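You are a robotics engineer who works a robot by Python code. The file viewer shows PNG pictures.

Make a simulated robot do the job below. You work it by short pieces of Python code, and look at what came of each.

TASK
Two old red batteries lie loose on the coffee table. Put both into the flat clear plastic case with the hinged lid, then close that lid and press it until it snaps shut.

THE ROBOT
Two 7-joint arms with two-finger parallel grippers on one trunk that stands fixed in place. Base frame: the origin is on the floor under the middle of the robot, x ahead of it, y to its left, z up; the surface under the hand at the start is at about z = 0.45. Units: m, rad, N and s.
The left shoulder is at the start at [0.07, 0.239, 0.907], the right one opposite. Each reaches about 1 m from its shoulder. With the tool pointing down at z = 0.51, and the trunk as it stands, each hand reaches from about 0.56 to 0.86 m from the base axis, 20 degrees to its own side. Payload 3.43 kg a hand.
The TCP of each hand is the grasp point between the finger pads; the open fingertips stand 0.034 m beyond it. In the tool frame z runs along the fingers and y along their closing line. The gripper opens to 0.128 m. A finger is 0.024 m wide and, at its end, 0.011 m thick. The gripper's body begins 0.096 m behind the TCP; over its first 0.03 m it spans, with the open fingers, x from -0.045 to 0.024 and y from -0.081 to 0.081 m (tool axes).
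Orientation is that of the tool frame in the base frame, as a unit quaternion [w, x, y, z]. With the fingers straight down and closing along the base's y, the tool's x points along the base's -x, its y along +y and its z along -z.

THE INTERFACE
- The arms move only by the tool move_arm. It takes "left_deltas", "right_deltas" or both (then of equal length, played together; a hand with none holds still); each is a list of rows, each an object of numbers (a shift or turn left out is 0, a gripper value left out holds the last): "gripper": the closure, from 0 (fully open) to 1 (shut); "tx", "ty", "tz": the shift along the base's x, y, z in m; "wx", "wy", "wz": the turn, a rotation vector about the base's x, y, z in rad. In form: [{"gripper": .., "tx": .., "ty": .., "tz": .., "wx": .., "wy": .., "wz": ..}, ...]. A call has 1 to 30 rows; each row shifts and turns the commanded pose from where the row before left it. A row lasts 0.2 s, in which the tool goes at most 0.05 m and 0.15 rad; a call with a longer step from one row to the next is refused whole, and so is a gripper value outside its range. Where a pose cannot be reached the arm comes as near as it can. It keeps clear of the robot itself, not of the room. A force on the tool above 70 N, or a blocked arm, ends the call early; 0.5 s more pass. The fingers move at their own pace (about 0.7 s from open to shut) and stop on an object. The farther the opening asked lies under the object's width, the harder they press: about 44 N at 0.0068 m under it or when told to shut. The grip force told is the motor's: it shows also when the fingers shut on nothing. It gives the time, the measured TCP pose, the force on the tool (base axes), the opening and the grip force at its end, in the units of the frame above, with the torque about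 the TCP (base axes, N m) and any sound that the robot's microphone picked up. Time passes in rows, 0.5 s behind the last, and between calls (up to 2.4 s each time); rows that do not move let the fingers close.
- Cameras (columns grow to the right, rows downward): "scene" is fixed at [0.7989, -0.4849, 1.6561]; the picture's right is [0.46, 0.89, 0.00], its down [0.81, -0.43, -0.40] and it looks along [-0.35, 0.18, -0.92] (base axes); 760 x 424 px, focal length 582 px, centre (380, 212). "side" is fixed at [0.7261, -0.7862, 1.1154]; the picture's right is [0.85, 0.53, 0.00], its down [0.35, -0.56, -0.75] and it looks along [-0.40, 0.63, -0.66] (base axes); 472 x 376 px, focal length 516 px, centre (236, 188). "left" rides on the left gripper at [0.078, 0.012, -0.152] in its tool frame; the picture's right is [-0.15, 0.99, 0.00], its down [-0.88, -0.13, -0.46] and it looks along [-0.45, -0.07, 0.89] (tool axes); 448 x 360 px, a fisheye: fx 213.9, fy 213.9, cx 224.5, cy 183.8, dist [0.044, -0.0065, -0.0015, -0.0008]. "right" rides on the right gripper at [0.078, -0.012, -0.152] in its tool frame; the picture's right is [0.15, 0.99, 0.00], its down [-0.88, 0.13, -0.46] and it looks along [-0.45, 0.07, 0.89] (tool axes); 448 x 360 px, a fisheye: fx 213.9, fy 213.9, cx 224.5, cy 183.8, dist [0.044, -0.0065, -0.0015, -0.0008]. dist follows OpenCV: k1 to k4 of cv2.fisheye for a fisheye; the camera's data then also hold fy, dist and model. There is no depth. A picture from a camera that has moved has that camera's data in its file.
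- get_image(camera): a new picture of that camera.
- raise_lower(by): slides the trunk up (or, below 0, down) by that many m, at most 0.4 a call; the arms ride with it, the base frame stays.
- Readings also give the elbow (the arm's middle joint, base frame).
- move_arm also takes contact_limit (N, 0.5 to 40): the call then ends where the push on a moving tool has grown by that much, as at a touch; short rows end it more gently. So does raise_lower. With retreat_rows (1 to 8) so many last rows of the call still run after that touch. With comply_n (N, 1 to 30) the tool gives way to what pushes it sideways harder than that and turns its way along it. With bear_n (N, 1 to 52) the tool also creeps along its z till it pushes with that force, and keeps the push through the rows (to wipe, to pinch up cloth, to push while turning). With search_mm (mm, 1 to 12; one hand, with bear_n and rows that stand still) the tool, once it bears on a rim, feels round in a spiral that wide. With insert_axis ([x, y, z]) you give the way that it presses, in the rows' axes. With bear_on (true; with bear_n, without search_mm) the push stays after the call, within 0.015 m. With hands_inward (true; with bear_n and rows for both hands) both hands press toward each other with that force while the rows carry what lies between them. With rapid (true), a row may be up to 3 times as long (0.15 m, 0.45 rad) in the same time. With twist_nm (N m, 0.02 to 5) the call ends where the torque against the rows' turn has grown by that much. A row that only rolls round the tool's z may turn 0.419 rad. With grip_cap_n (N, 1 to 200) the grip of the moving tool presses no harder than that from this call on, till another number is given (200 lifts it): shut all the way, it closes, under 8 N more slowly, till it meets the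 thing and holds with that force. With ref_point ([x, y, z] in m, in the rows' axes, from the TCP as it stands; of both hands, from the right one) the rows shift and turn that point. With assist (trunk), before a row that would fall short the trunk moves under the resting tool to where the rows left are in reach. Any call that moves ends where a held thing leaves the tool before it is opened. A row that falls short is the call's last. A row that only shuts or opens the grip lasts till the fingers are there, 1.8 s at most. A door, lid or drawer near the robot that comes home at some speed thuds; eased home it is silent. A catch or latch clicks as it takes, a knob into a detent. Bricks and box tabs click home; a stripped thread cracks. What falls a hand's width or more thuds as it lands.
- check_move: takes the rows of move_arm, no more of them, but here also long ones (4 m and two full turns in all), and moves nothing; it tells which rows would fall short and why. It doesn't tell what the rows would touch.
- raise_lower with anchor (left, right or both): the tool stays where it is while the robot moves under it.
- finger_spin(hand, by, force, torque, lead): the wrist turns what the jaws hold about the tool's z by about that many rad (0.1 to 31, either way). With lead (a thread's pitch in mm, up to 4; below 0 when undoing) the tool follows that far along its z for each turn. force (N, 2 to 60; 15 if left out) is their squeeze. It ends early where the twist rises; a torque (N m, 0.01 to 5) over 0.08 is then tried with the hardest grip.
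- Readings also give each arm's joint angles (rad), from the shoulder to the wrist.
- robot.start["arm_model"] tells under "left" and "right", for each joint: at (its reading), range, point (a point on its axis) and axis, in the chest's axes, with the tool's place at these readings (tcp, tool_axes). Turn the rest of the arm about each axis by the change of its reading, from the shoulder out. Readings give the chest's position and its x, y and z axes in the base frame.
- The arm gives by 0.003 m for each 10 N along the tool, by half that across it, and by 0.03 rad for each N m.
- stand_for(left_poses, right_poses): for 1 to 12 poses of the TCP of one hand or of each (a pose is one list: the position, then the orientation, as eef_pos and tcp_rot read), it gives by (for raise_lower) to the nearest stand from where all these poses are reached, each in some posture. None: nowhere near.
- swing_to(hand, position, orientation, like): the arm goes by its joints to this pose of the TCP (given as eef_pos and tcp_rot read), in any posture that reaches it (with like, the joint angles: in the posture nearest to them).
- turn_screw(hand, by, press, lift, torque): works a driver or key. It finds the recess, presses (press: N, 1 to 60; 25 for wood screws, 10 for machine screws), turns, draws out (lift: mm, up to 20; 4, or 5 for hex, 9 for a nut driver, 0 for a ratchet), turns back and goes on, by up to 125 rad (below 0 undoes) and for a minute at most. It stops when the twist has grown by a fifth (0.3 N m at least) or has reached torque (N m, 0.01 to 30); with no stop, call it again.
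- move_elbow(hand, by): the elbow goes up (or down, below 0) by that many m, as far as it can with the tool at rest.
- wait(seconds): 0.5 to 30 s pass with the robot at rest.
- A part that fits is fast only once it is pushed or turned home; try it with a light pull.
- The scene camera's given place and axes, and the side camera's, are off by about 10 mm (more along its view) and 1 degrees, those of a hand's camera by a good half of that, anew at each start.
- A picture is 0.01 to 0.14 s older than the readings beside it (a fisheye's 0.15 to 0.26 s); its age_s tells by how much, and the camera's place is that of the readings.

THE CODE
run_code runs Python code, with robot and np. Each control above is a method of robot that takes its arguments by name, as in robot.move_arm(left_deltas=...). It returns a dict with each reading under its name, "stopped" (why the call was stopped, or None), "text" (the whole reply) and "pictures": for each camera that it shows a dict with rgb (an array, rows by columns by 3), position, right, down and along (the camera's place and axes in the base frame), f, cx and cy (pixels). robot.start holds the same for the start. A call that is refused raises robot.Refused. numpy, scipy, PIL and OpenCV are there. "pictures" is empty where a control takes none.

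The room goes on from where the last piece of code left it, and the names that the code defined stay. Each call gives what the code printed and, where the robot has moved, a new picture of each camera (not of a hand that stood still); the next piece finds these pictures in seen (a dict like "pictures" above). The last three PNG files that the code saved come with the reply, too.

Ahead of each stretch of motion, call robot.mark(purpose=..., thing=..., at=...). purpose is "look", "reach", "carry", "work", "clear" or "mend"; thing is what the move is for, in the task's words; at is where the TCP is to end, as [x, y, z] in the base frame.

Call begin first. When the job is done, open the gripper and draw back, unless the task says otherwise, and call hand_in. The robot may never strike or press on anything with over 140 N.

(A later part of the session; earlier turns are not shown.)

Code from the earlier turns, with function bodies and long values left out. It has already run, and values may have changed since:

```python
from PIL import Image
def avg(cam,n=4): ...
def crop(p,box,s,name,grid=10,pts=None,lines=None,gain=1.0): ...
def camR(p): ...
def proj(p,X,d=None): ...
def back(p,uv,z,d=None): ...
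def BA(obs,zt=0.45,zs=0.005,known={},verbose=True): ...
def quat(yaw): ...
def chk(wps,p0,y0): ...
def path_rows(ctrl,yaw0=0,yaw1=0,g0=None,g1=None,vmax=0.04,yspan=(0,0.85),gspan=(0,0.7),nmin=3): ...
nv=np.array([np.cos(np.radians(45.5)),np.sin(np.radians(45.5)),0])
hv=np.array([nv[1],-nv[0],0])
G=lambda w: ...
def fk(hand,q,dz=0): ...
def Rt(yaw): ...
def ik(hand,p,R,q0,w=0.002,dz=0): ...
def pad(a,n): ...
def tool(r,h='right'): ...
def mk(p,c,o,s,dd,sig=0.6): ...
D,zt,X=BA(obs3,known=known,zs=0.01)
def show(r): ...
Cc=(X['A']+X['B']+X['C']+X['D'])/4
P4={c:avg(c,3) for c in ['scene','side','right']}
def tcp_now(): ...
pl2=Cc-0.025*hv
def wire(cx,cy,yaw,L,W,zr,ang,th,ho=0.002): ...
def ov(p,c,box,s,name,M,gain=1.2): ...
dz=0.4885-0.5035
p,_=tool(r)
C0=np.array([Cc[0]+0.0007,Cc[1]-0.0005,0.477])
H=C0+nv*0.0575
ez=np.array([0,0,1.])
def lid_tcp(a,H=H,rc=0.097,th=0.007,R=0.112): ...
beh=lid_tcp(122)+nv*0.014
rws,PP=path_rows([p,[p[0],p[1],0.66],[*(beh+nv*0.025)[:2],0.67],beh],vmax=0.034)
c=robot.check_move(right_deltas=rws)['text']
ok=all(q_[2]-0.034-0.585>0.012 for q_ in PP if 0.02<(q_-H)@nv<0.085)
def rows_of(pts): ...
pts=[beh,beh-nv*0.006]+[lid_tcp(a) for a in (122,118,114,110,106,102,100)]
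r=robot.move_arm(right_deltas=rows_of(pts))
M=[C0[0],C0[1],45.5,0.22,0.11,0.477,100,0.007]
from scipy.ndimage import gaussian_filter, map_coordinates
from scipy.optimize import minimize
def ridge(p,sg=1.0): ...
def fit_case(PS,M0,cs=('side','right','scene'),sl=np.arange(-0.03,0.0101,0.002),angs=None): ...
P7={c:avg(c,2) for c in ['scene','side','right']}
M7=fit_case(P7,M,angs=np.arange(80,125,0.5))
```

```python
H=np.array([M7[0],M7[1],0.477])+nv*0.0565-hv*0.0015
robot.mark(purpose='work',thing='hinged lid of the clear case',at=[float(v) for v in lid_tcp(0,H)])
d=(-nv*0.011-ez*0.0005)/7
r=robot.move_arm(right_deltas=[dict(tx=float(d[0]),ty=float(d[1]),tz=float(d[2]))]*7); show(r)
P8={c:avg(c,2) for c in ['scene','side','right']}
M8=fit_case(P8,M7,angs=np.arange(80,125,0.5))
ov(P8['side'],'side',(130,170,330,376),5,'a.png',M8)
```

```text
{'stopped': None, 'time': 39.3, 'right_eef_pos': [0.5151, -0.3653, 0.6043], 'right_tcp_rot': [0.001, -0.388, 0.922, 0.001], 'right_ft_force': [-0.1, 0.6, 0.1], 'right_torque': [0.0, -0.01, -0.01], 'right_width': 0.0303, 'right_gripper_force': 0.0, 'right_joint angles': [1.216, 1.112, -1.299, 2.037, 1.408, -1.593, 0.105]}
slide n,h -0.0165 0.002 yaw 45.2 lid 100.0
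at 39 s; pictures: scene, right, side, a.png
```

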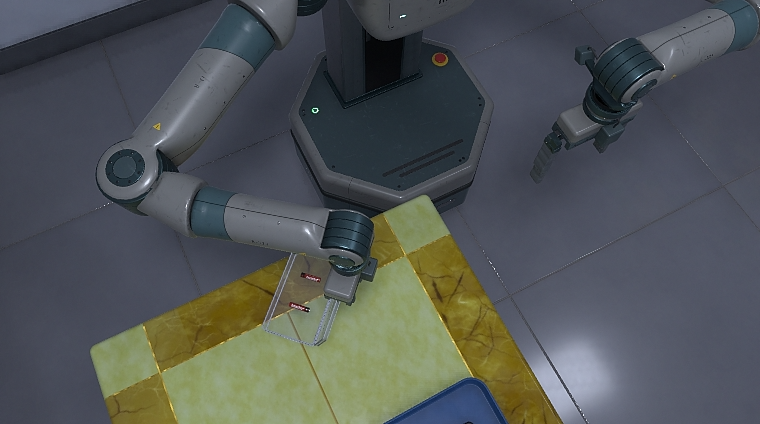

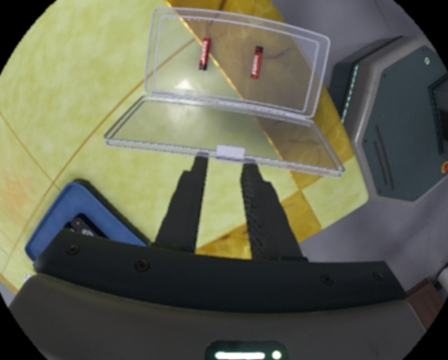

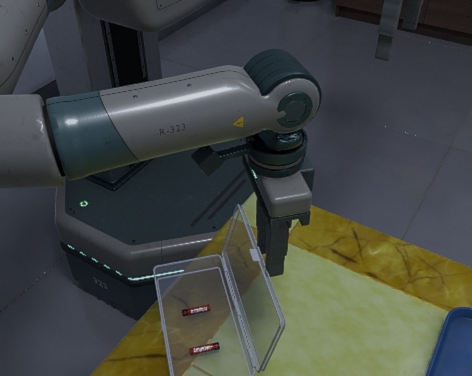

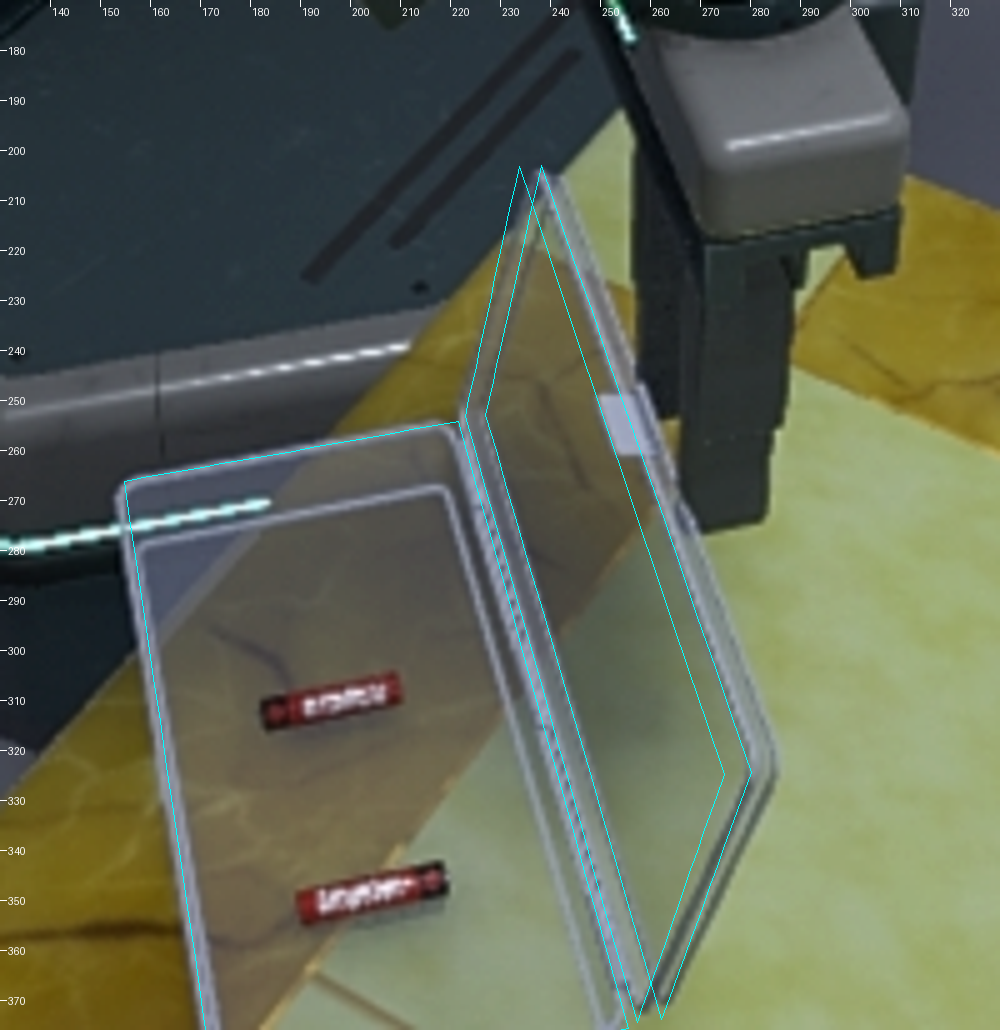

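```python
p,_=tool(r)
F0=np.array([(p-H)@nv-0.012,p[2]-0.034-H[2]]); print(F0,(p-H)@hv)
def F2tcp(F,H): return H+nv*(F[0]+0.012)+ez*(F[1]+0.034)
def arcF(a,rc,th=0.006):
    a=np.radians(a); return rc*np.array([-np.cos(a),np.sin(a)])+th*np.array([np.sin(a),np.cos(a)])
Hh=H+hv*((p-H)@hv)
Fs=[F0+(arcF(90,0.0925)-F0)*t for t in np.linspace(0,1,11)]+[arcF(a,0.0925-0.0025*(90-a)/16) for a in np.arange(88,73,-2)]
pts=[F2tcp(F,Hh) for F in Fs]
robot.mark(purpose='work',thing='hinged lid of the clear case',at=[float(v) for v in F2tcp(arcF(0,0.09),Hh)])
r=robot.move_arm(right_deltas=rows_of(pts)); show(r)
P9={c:avg(c,2) for c in ['scene','side','right']}
M9=fit_case(P9,M8,angs=np.arange(0,110,0.5))
ov(P9['side'],'side',(120,170,320,376),5,'a.png',M9)
sl=np.hypot(M9[0]-M8[0],M9[1]-M8[1]); print(sl)
if sl<0.003 and 62<M9[6]<82:
    angs=[74,71.5,68.5,65,61,57,52.5,48,43,38,33,28,23.5,19.5,16.5]
    pts=[F2tcp(arcF(a,np.interp(a,[0,30,50,74],[0.091,0.0885,0.0885,0.09])),Hh) for a in angs]
    r=robot.move_arm(right_deltas=rows_of(pts)); show(r)
```

```text
[0.03393563 0.0933    ] 0.00039281735030759104
{'stopped': None, 'time': 43.4, 'right_eef_pos': [0.4768, -0.4056, 0.5984], 'right_tcp_rot': [0.001, -0.388, 0.922, 0.001], 'right_ft_force': [-0.5, -0.6, 0.4], 'right_torque': [-0.05, -0.02, -0.02], 'right_width': 0.0303, 'right_gripper_force': 0.0, 'right_joint angles': [1.171, 1.244, -1.292, 2.11, 1.41, -1.545, 0.051]}
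slide n,h -0.0167 0.0013 yaw 45.7 lid 0.0
0.0007031132831539489
at 43 s; pictures: scene, right, side, a.png
```

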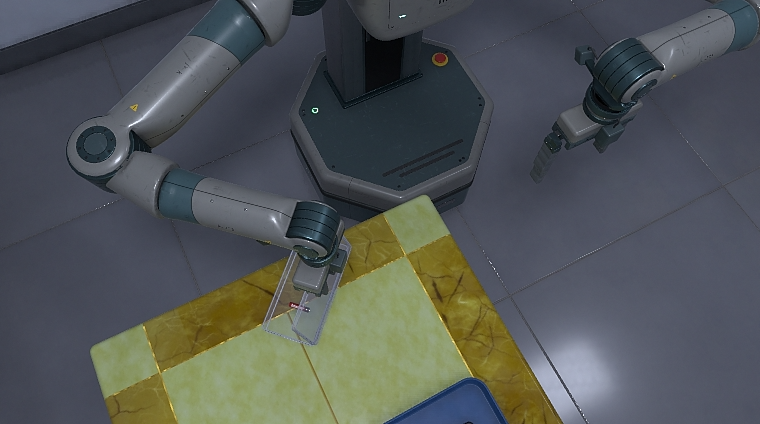

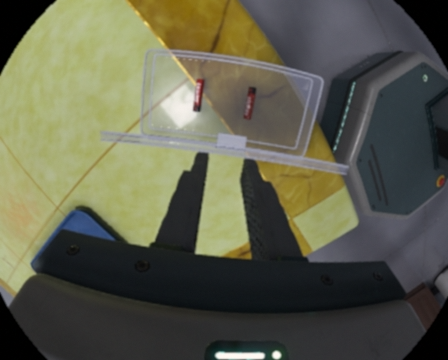

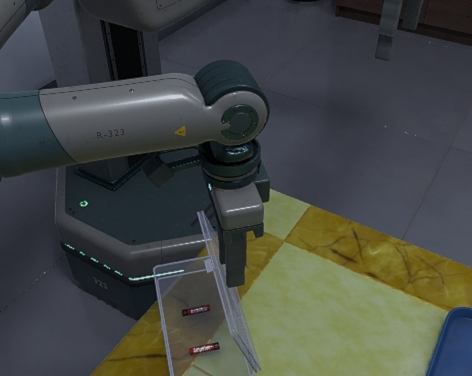

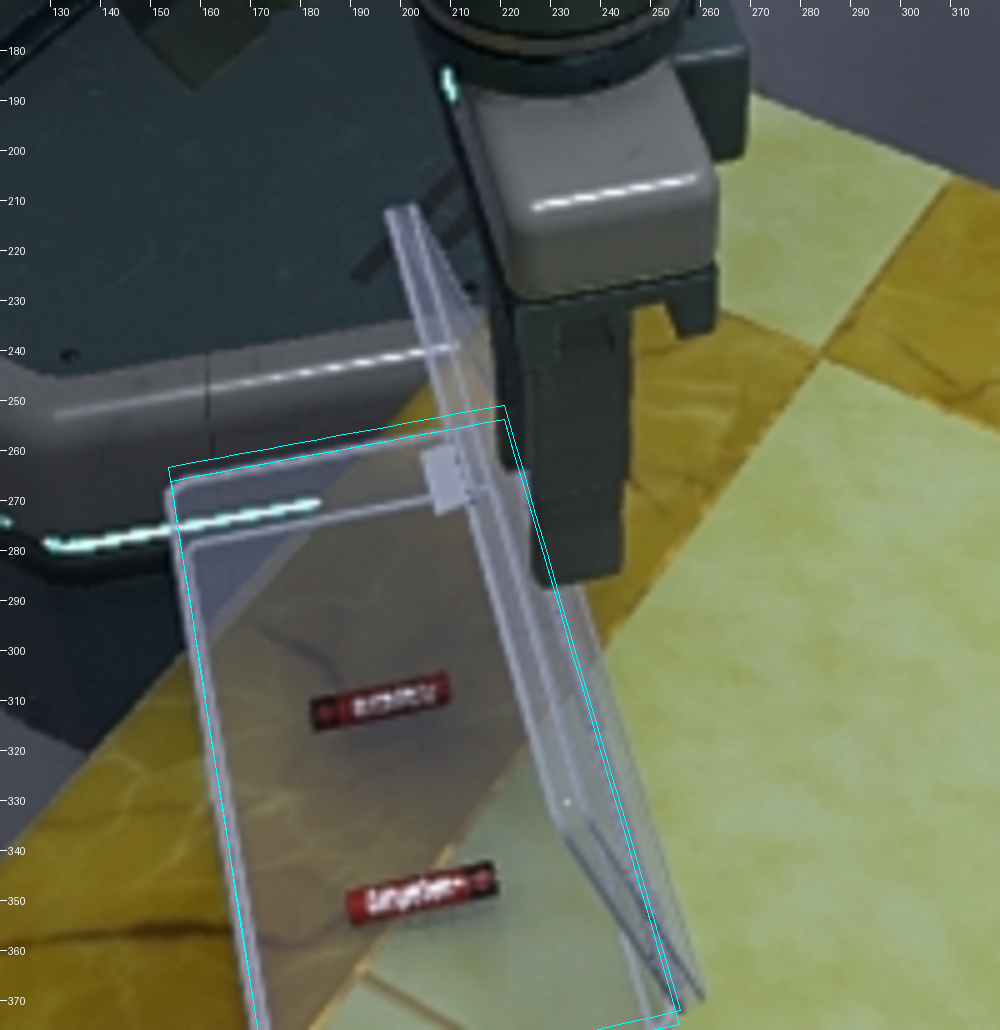

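```python
robot.mark(purpose='work',thing='hinged lid of the clear case',at=[float(v) for v in F2tcp(arcF(0,0.092),Hh)])
angs=[74,71.5,68.5,65,61,57,52.5,48,43,38,33,28,23.5,19.5,16,13]
pts=[F2tcp(arcF(a,np.interp(a,[0,30,50,74],[0.093,0.0885,0.0885,0.09])),Hh) for a in angs]
r=robot.move_arm(right_deltas=rows_of(pts)); show(r)
P10={c:avg(c,1) for c in ['scene','side','right']}
M10=fit_case(P10,M9,angs=np.arange(5,40,0.5))
if np.hypot(M10[0]-M9[0],M10[1]-M9[1])<0.008 and r['stopped'] is None:
    end=F2tcp(arcF(0,0.092),Hh)
    pts2=[pts[-1]]+[F2tcp(arcF(a,0.0915),Hh) for a in (10.5,8,6,4,2.5,1.2)]+[end-ez*d for d in (0,0.0015,0.003,0.0045)]
    r=robot.move_arm(right_deltas=rows_of(pts2),contact_limit=22); show(r)
crop(robot.get_image(camera='side')['pictures']['side'],(130,220,300,376),6,'a.png',gain=1.3)
```

```text
{'stopped': None, 'time': 46.9, 'right_eef_pos': [0.4298, -0.4524, 0.5374], 'right_tcp_rot': [0.0, -0.388, 0.922, 0.001], 'right_ft_force': [0.0, 0.4, 0.1], 'right_torque': [0.01, 0.0, -0.02], 'right_width': 0.0303, 'right_gripper_force': 0.1, 'right_joint angles': [1.021, 1.384, -1.347, 2.126, 1.314, -1.353, -0.04]}
slide n,h -0.0177 -0.0003 yaw 46.2 lid 9.5
{'stopped': "stopped in row 10 (right hand): the force on the tool changed by as much as was asked; the commanded pose now lies on the row's line, as far along as the tool got", 'time': 49.6, 'right_eef_pos': [0.4266, -0.456, 0.5227], 'right_tcp_rot': [0.001, -0.388, 0.922, 0.001], 'right_ft_force': [-0.7, 0.4, 4.5], 'right_torque': [-0.02, 0.0, -0.04], 'right_width': 0.0302, 'right_gripper_force': 0.0, 'right_joint angles': [0.99, 1.384, -1.356, 2.115, 1.29, -1.319, -0.042]}
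  > heard: click
  > stopped in row 10 (right hand): the force on the tool changed by as much as was asked; the commanded pose now lies on the row's line, as far along as the tool got
at 50 s; pictures: scene, right, side, a.png
```

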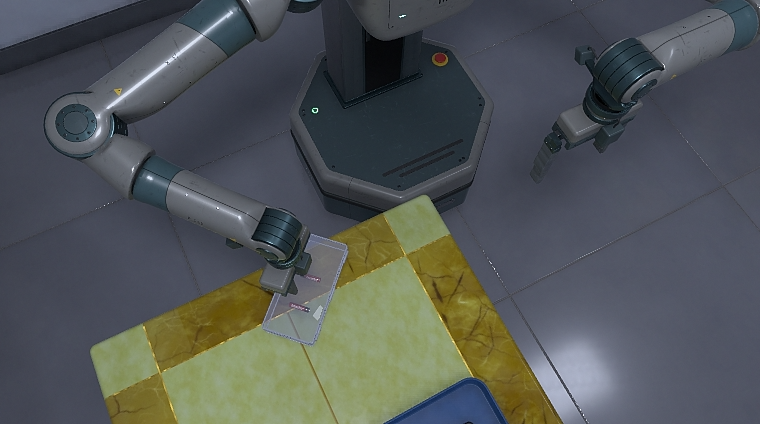

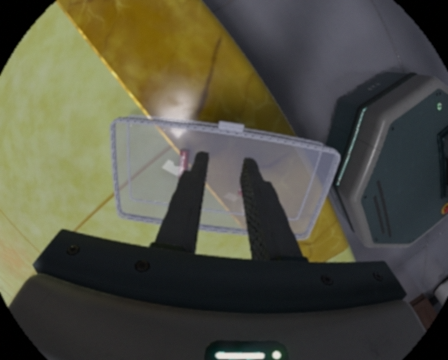

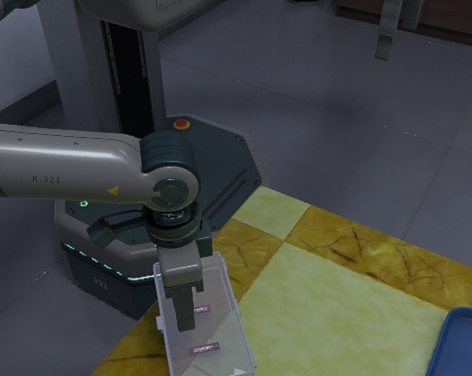

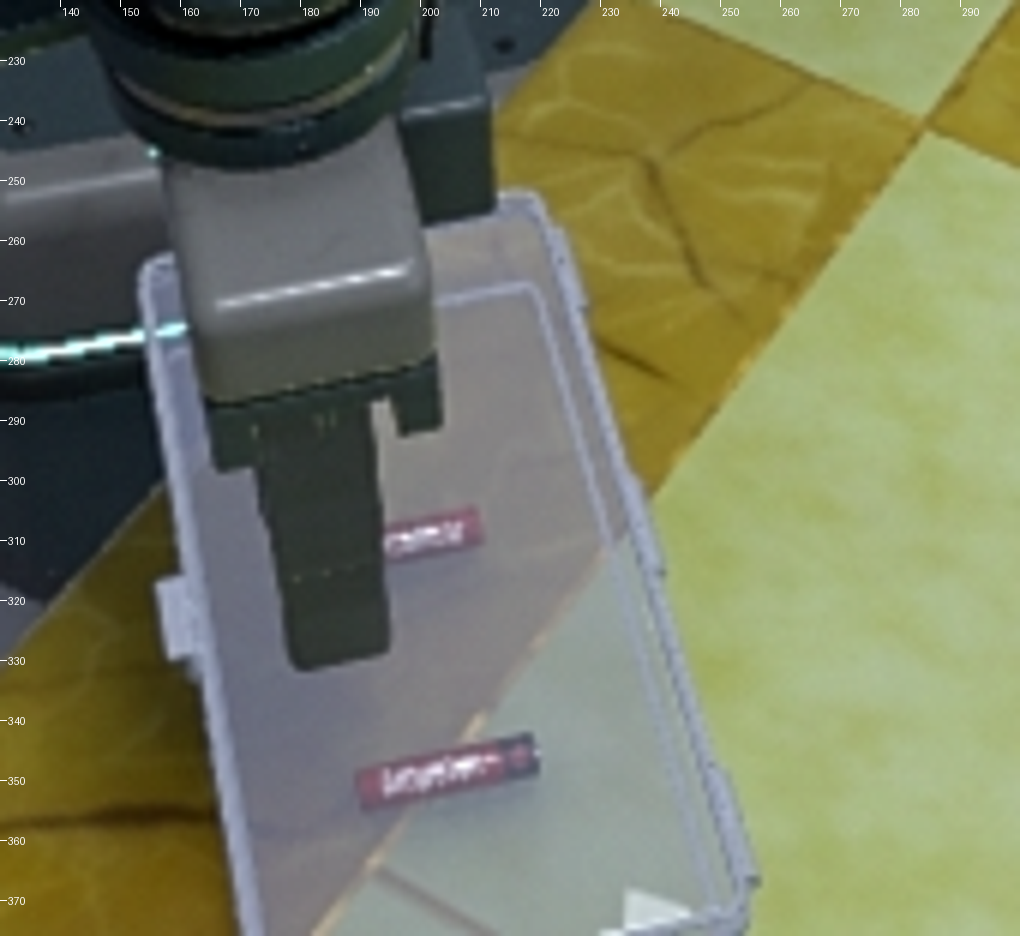

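```python
P11={c:avg(c,4) for c in ['scene','side','right','left']}
crop(P11['right'],(100,100,350,260),5,'a.png')
a=Image.fromarray(P11['side']['rgb']).crop((145,240,265,376)).resize((720,816),Image.BICUBIC)
b=Image.fromarray(P9['side']['rgb']).crop((145,240,265,376)).resize((720,816),Image.BICUBIC)
im=Image.new('RGB',(1440,816)); im.paste(a,(0,0)); im.paste(b,(720,0)); im.save('b.png')
crop(P11['left'],(10,80,90,190),9,'c.png')
```

```text
at 50 s; pictures: a.png, b.png, c.png
```

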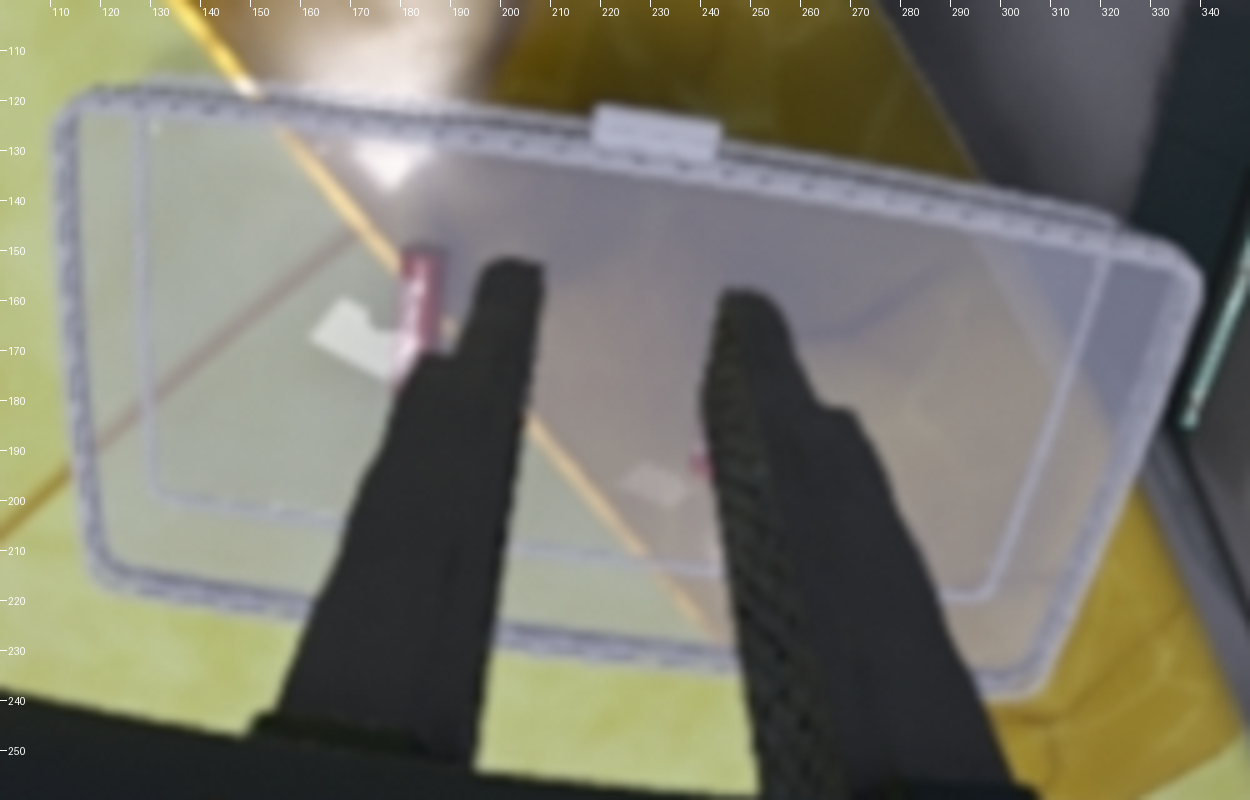

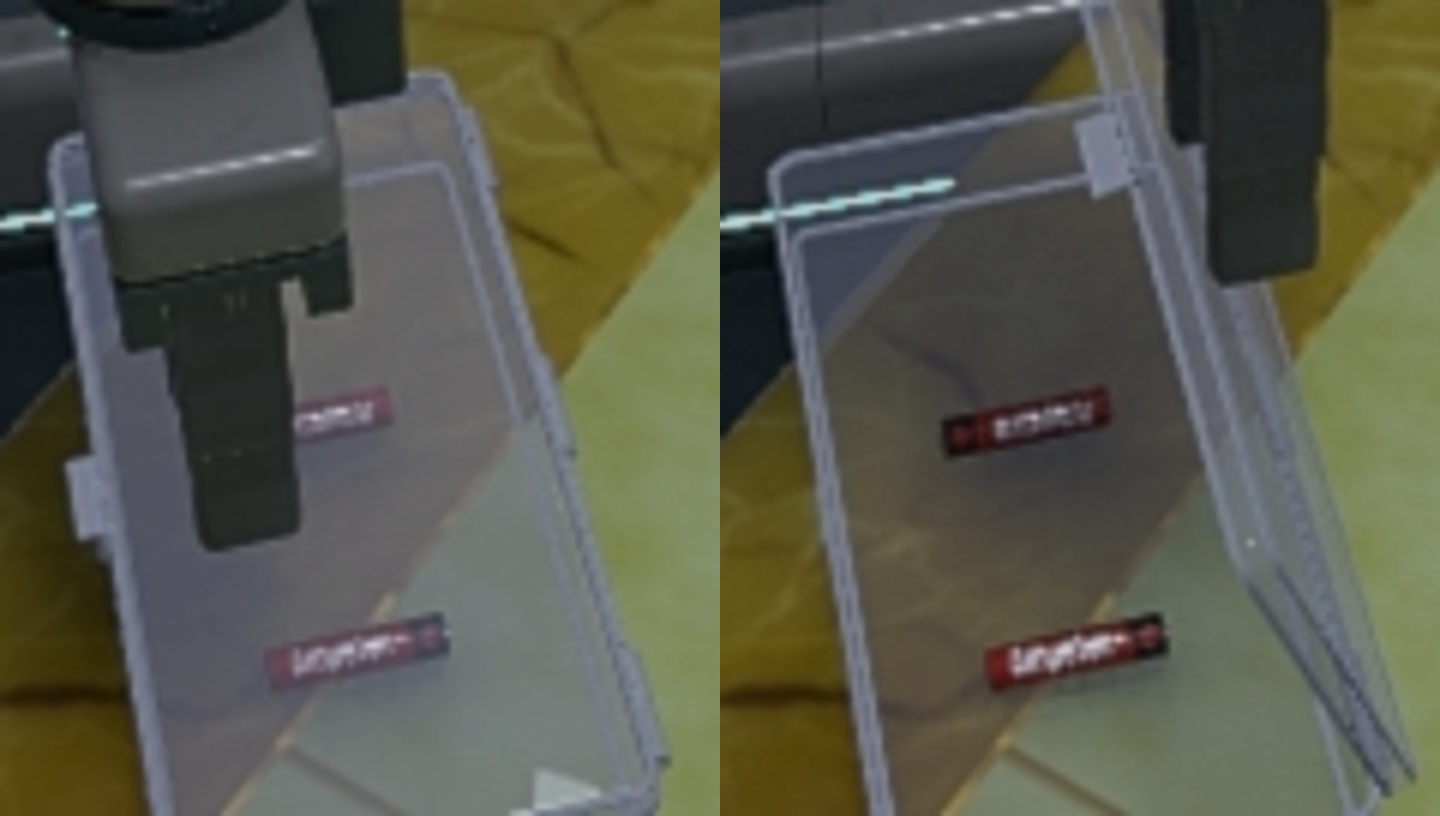

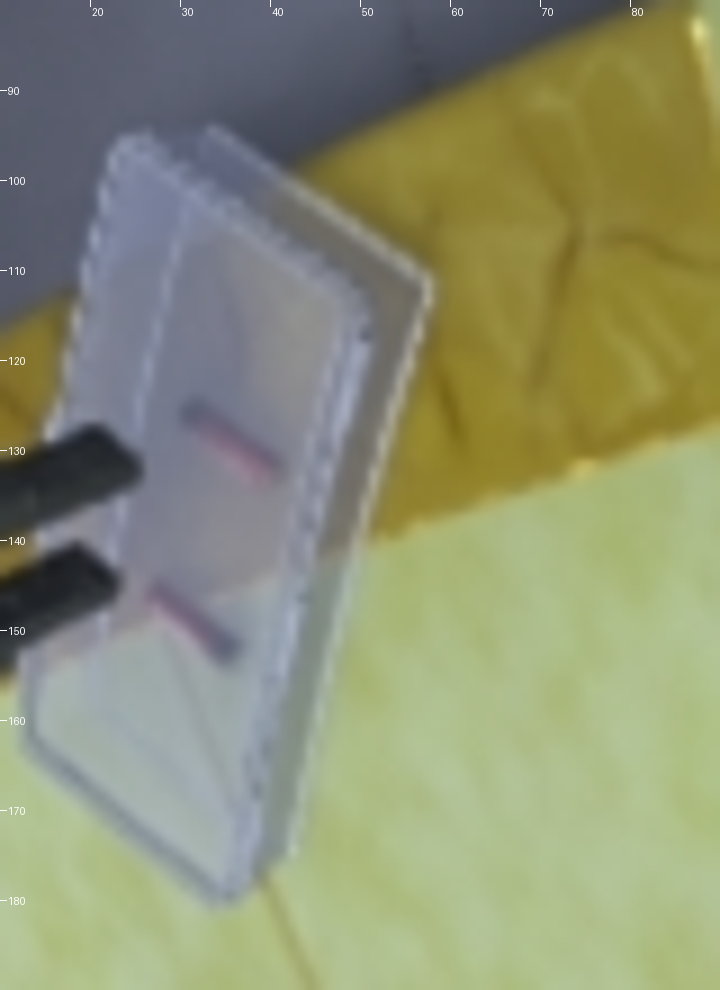

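```python
p,_=tool(r)
up=np.array([0.39,-0.485,0.70])
rws,PP=path_rows([p,[p[0],p[1],0.61],up],0,0,G(0.030),0.0,vmax=0.038,gspan=(0.2,0.9))
print(robot.check_move(right_deltas=rws)['text'])
robot.mark(purpose='clear',thing='clear plastic case',at=[float(v) for v in up])
r=robot.move_arm(right_deltas=rws); show(r)
P12={c:avg(c,4) for c in ['scene','side','right']}
a=Image.fromarray(P11['side']['rgb']).crop((145,240,265,376)).resize((720,816),Image.BICUBIC)
b=Image.fromarray(P12['side']['rgb']).crop((145,240,265,376)).resize((720,816),Image.BICUBIC)
im=Image.new('RGB',(1440,816)); im.paste(a,(0,0)); im.paste(b,(720,0)); im.save('b.png')
crop(P12['scene'],(245,215,385,360),7,'a.png')
```

```text
every row is in reach
{'stopped': None, 'time': 51.8, 'right_eef_pos': [0.3894, -0.4861, 0.698], 'right_tcp_rot': [0.003, -0.388, 0.922, 0.001], 'right_ft_force': [-0.6, 0.6, 0.0], 'right_torque': [0.01, 0.01, 0.02], 'right_width': 0.1275, 'right_gripper_force': 0.1, 'right_joint angles': [1.203, 1.573, -1.108, 2.239, 1.627, -1.637, -0.127]}
at 52 s; pictures: scene, right, side, b.png, a.png
```

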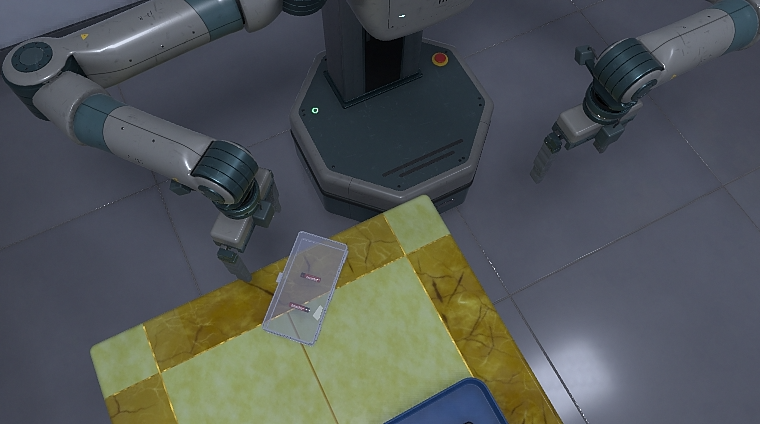

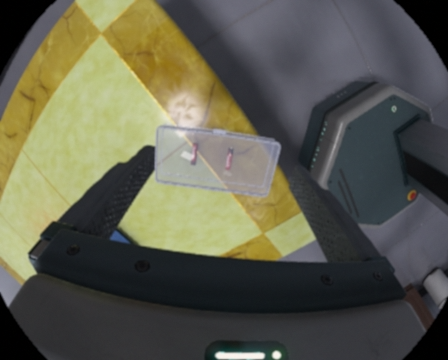

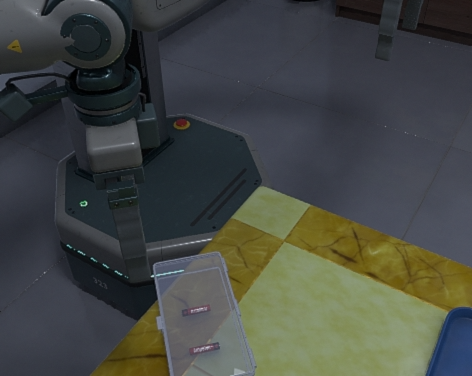

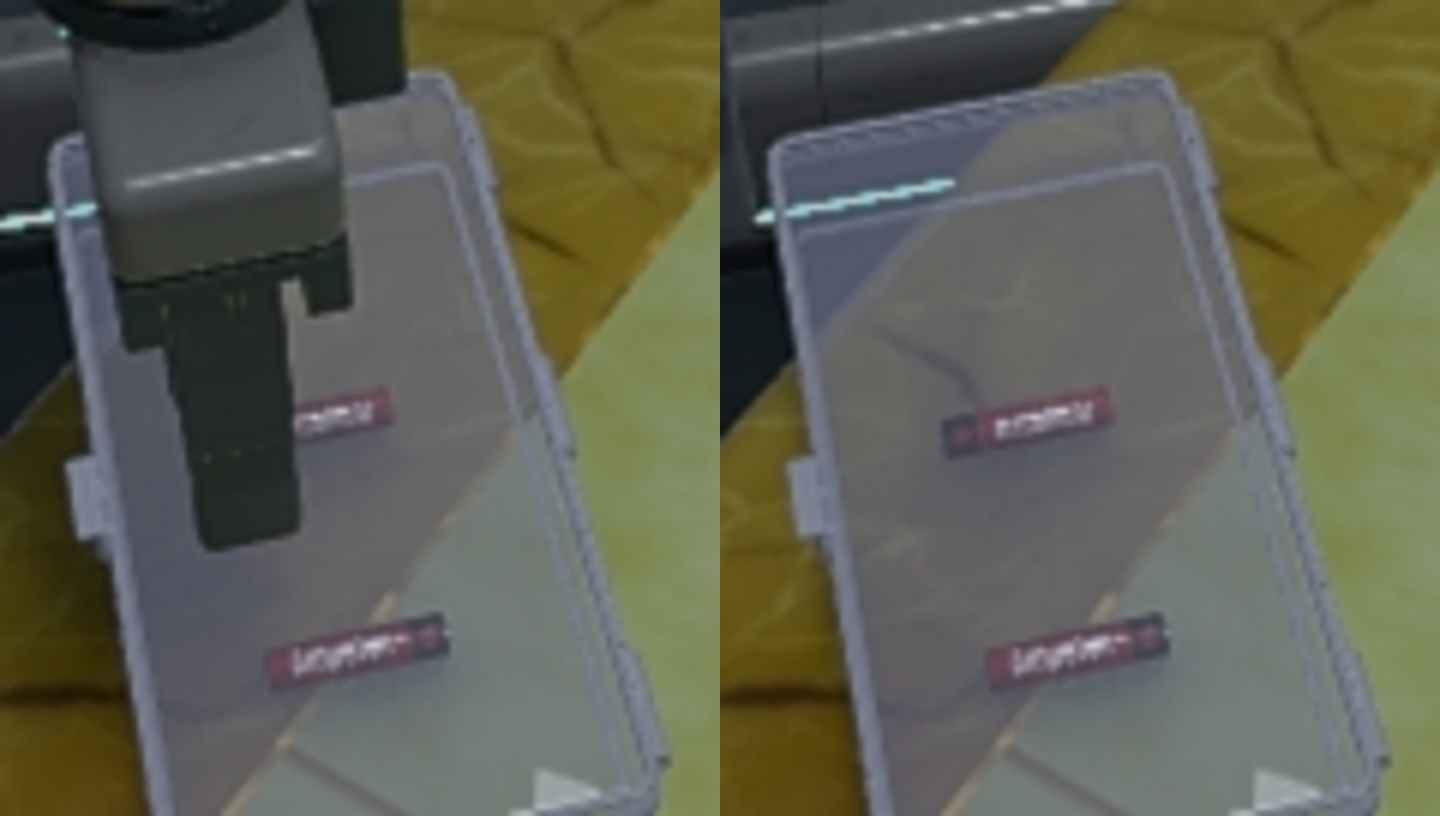

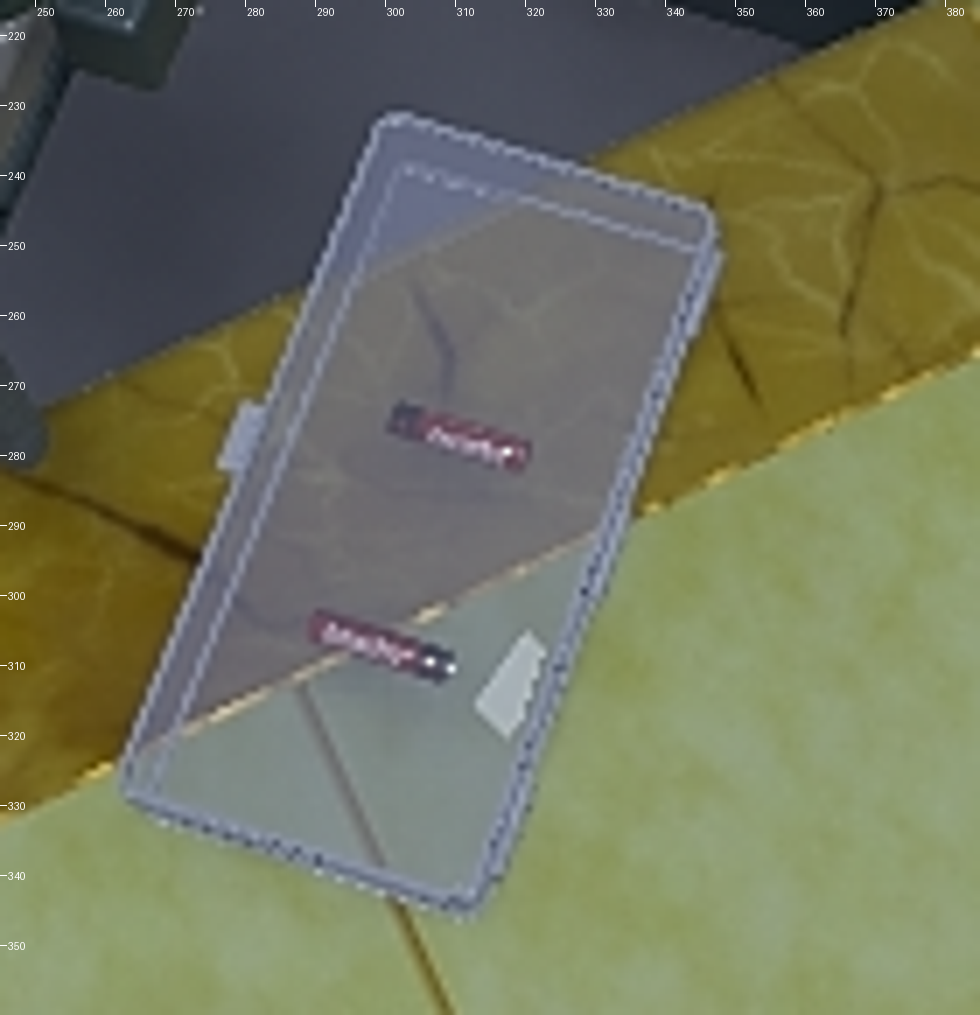

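Request:
hand_in()

```text
Handed in.
```

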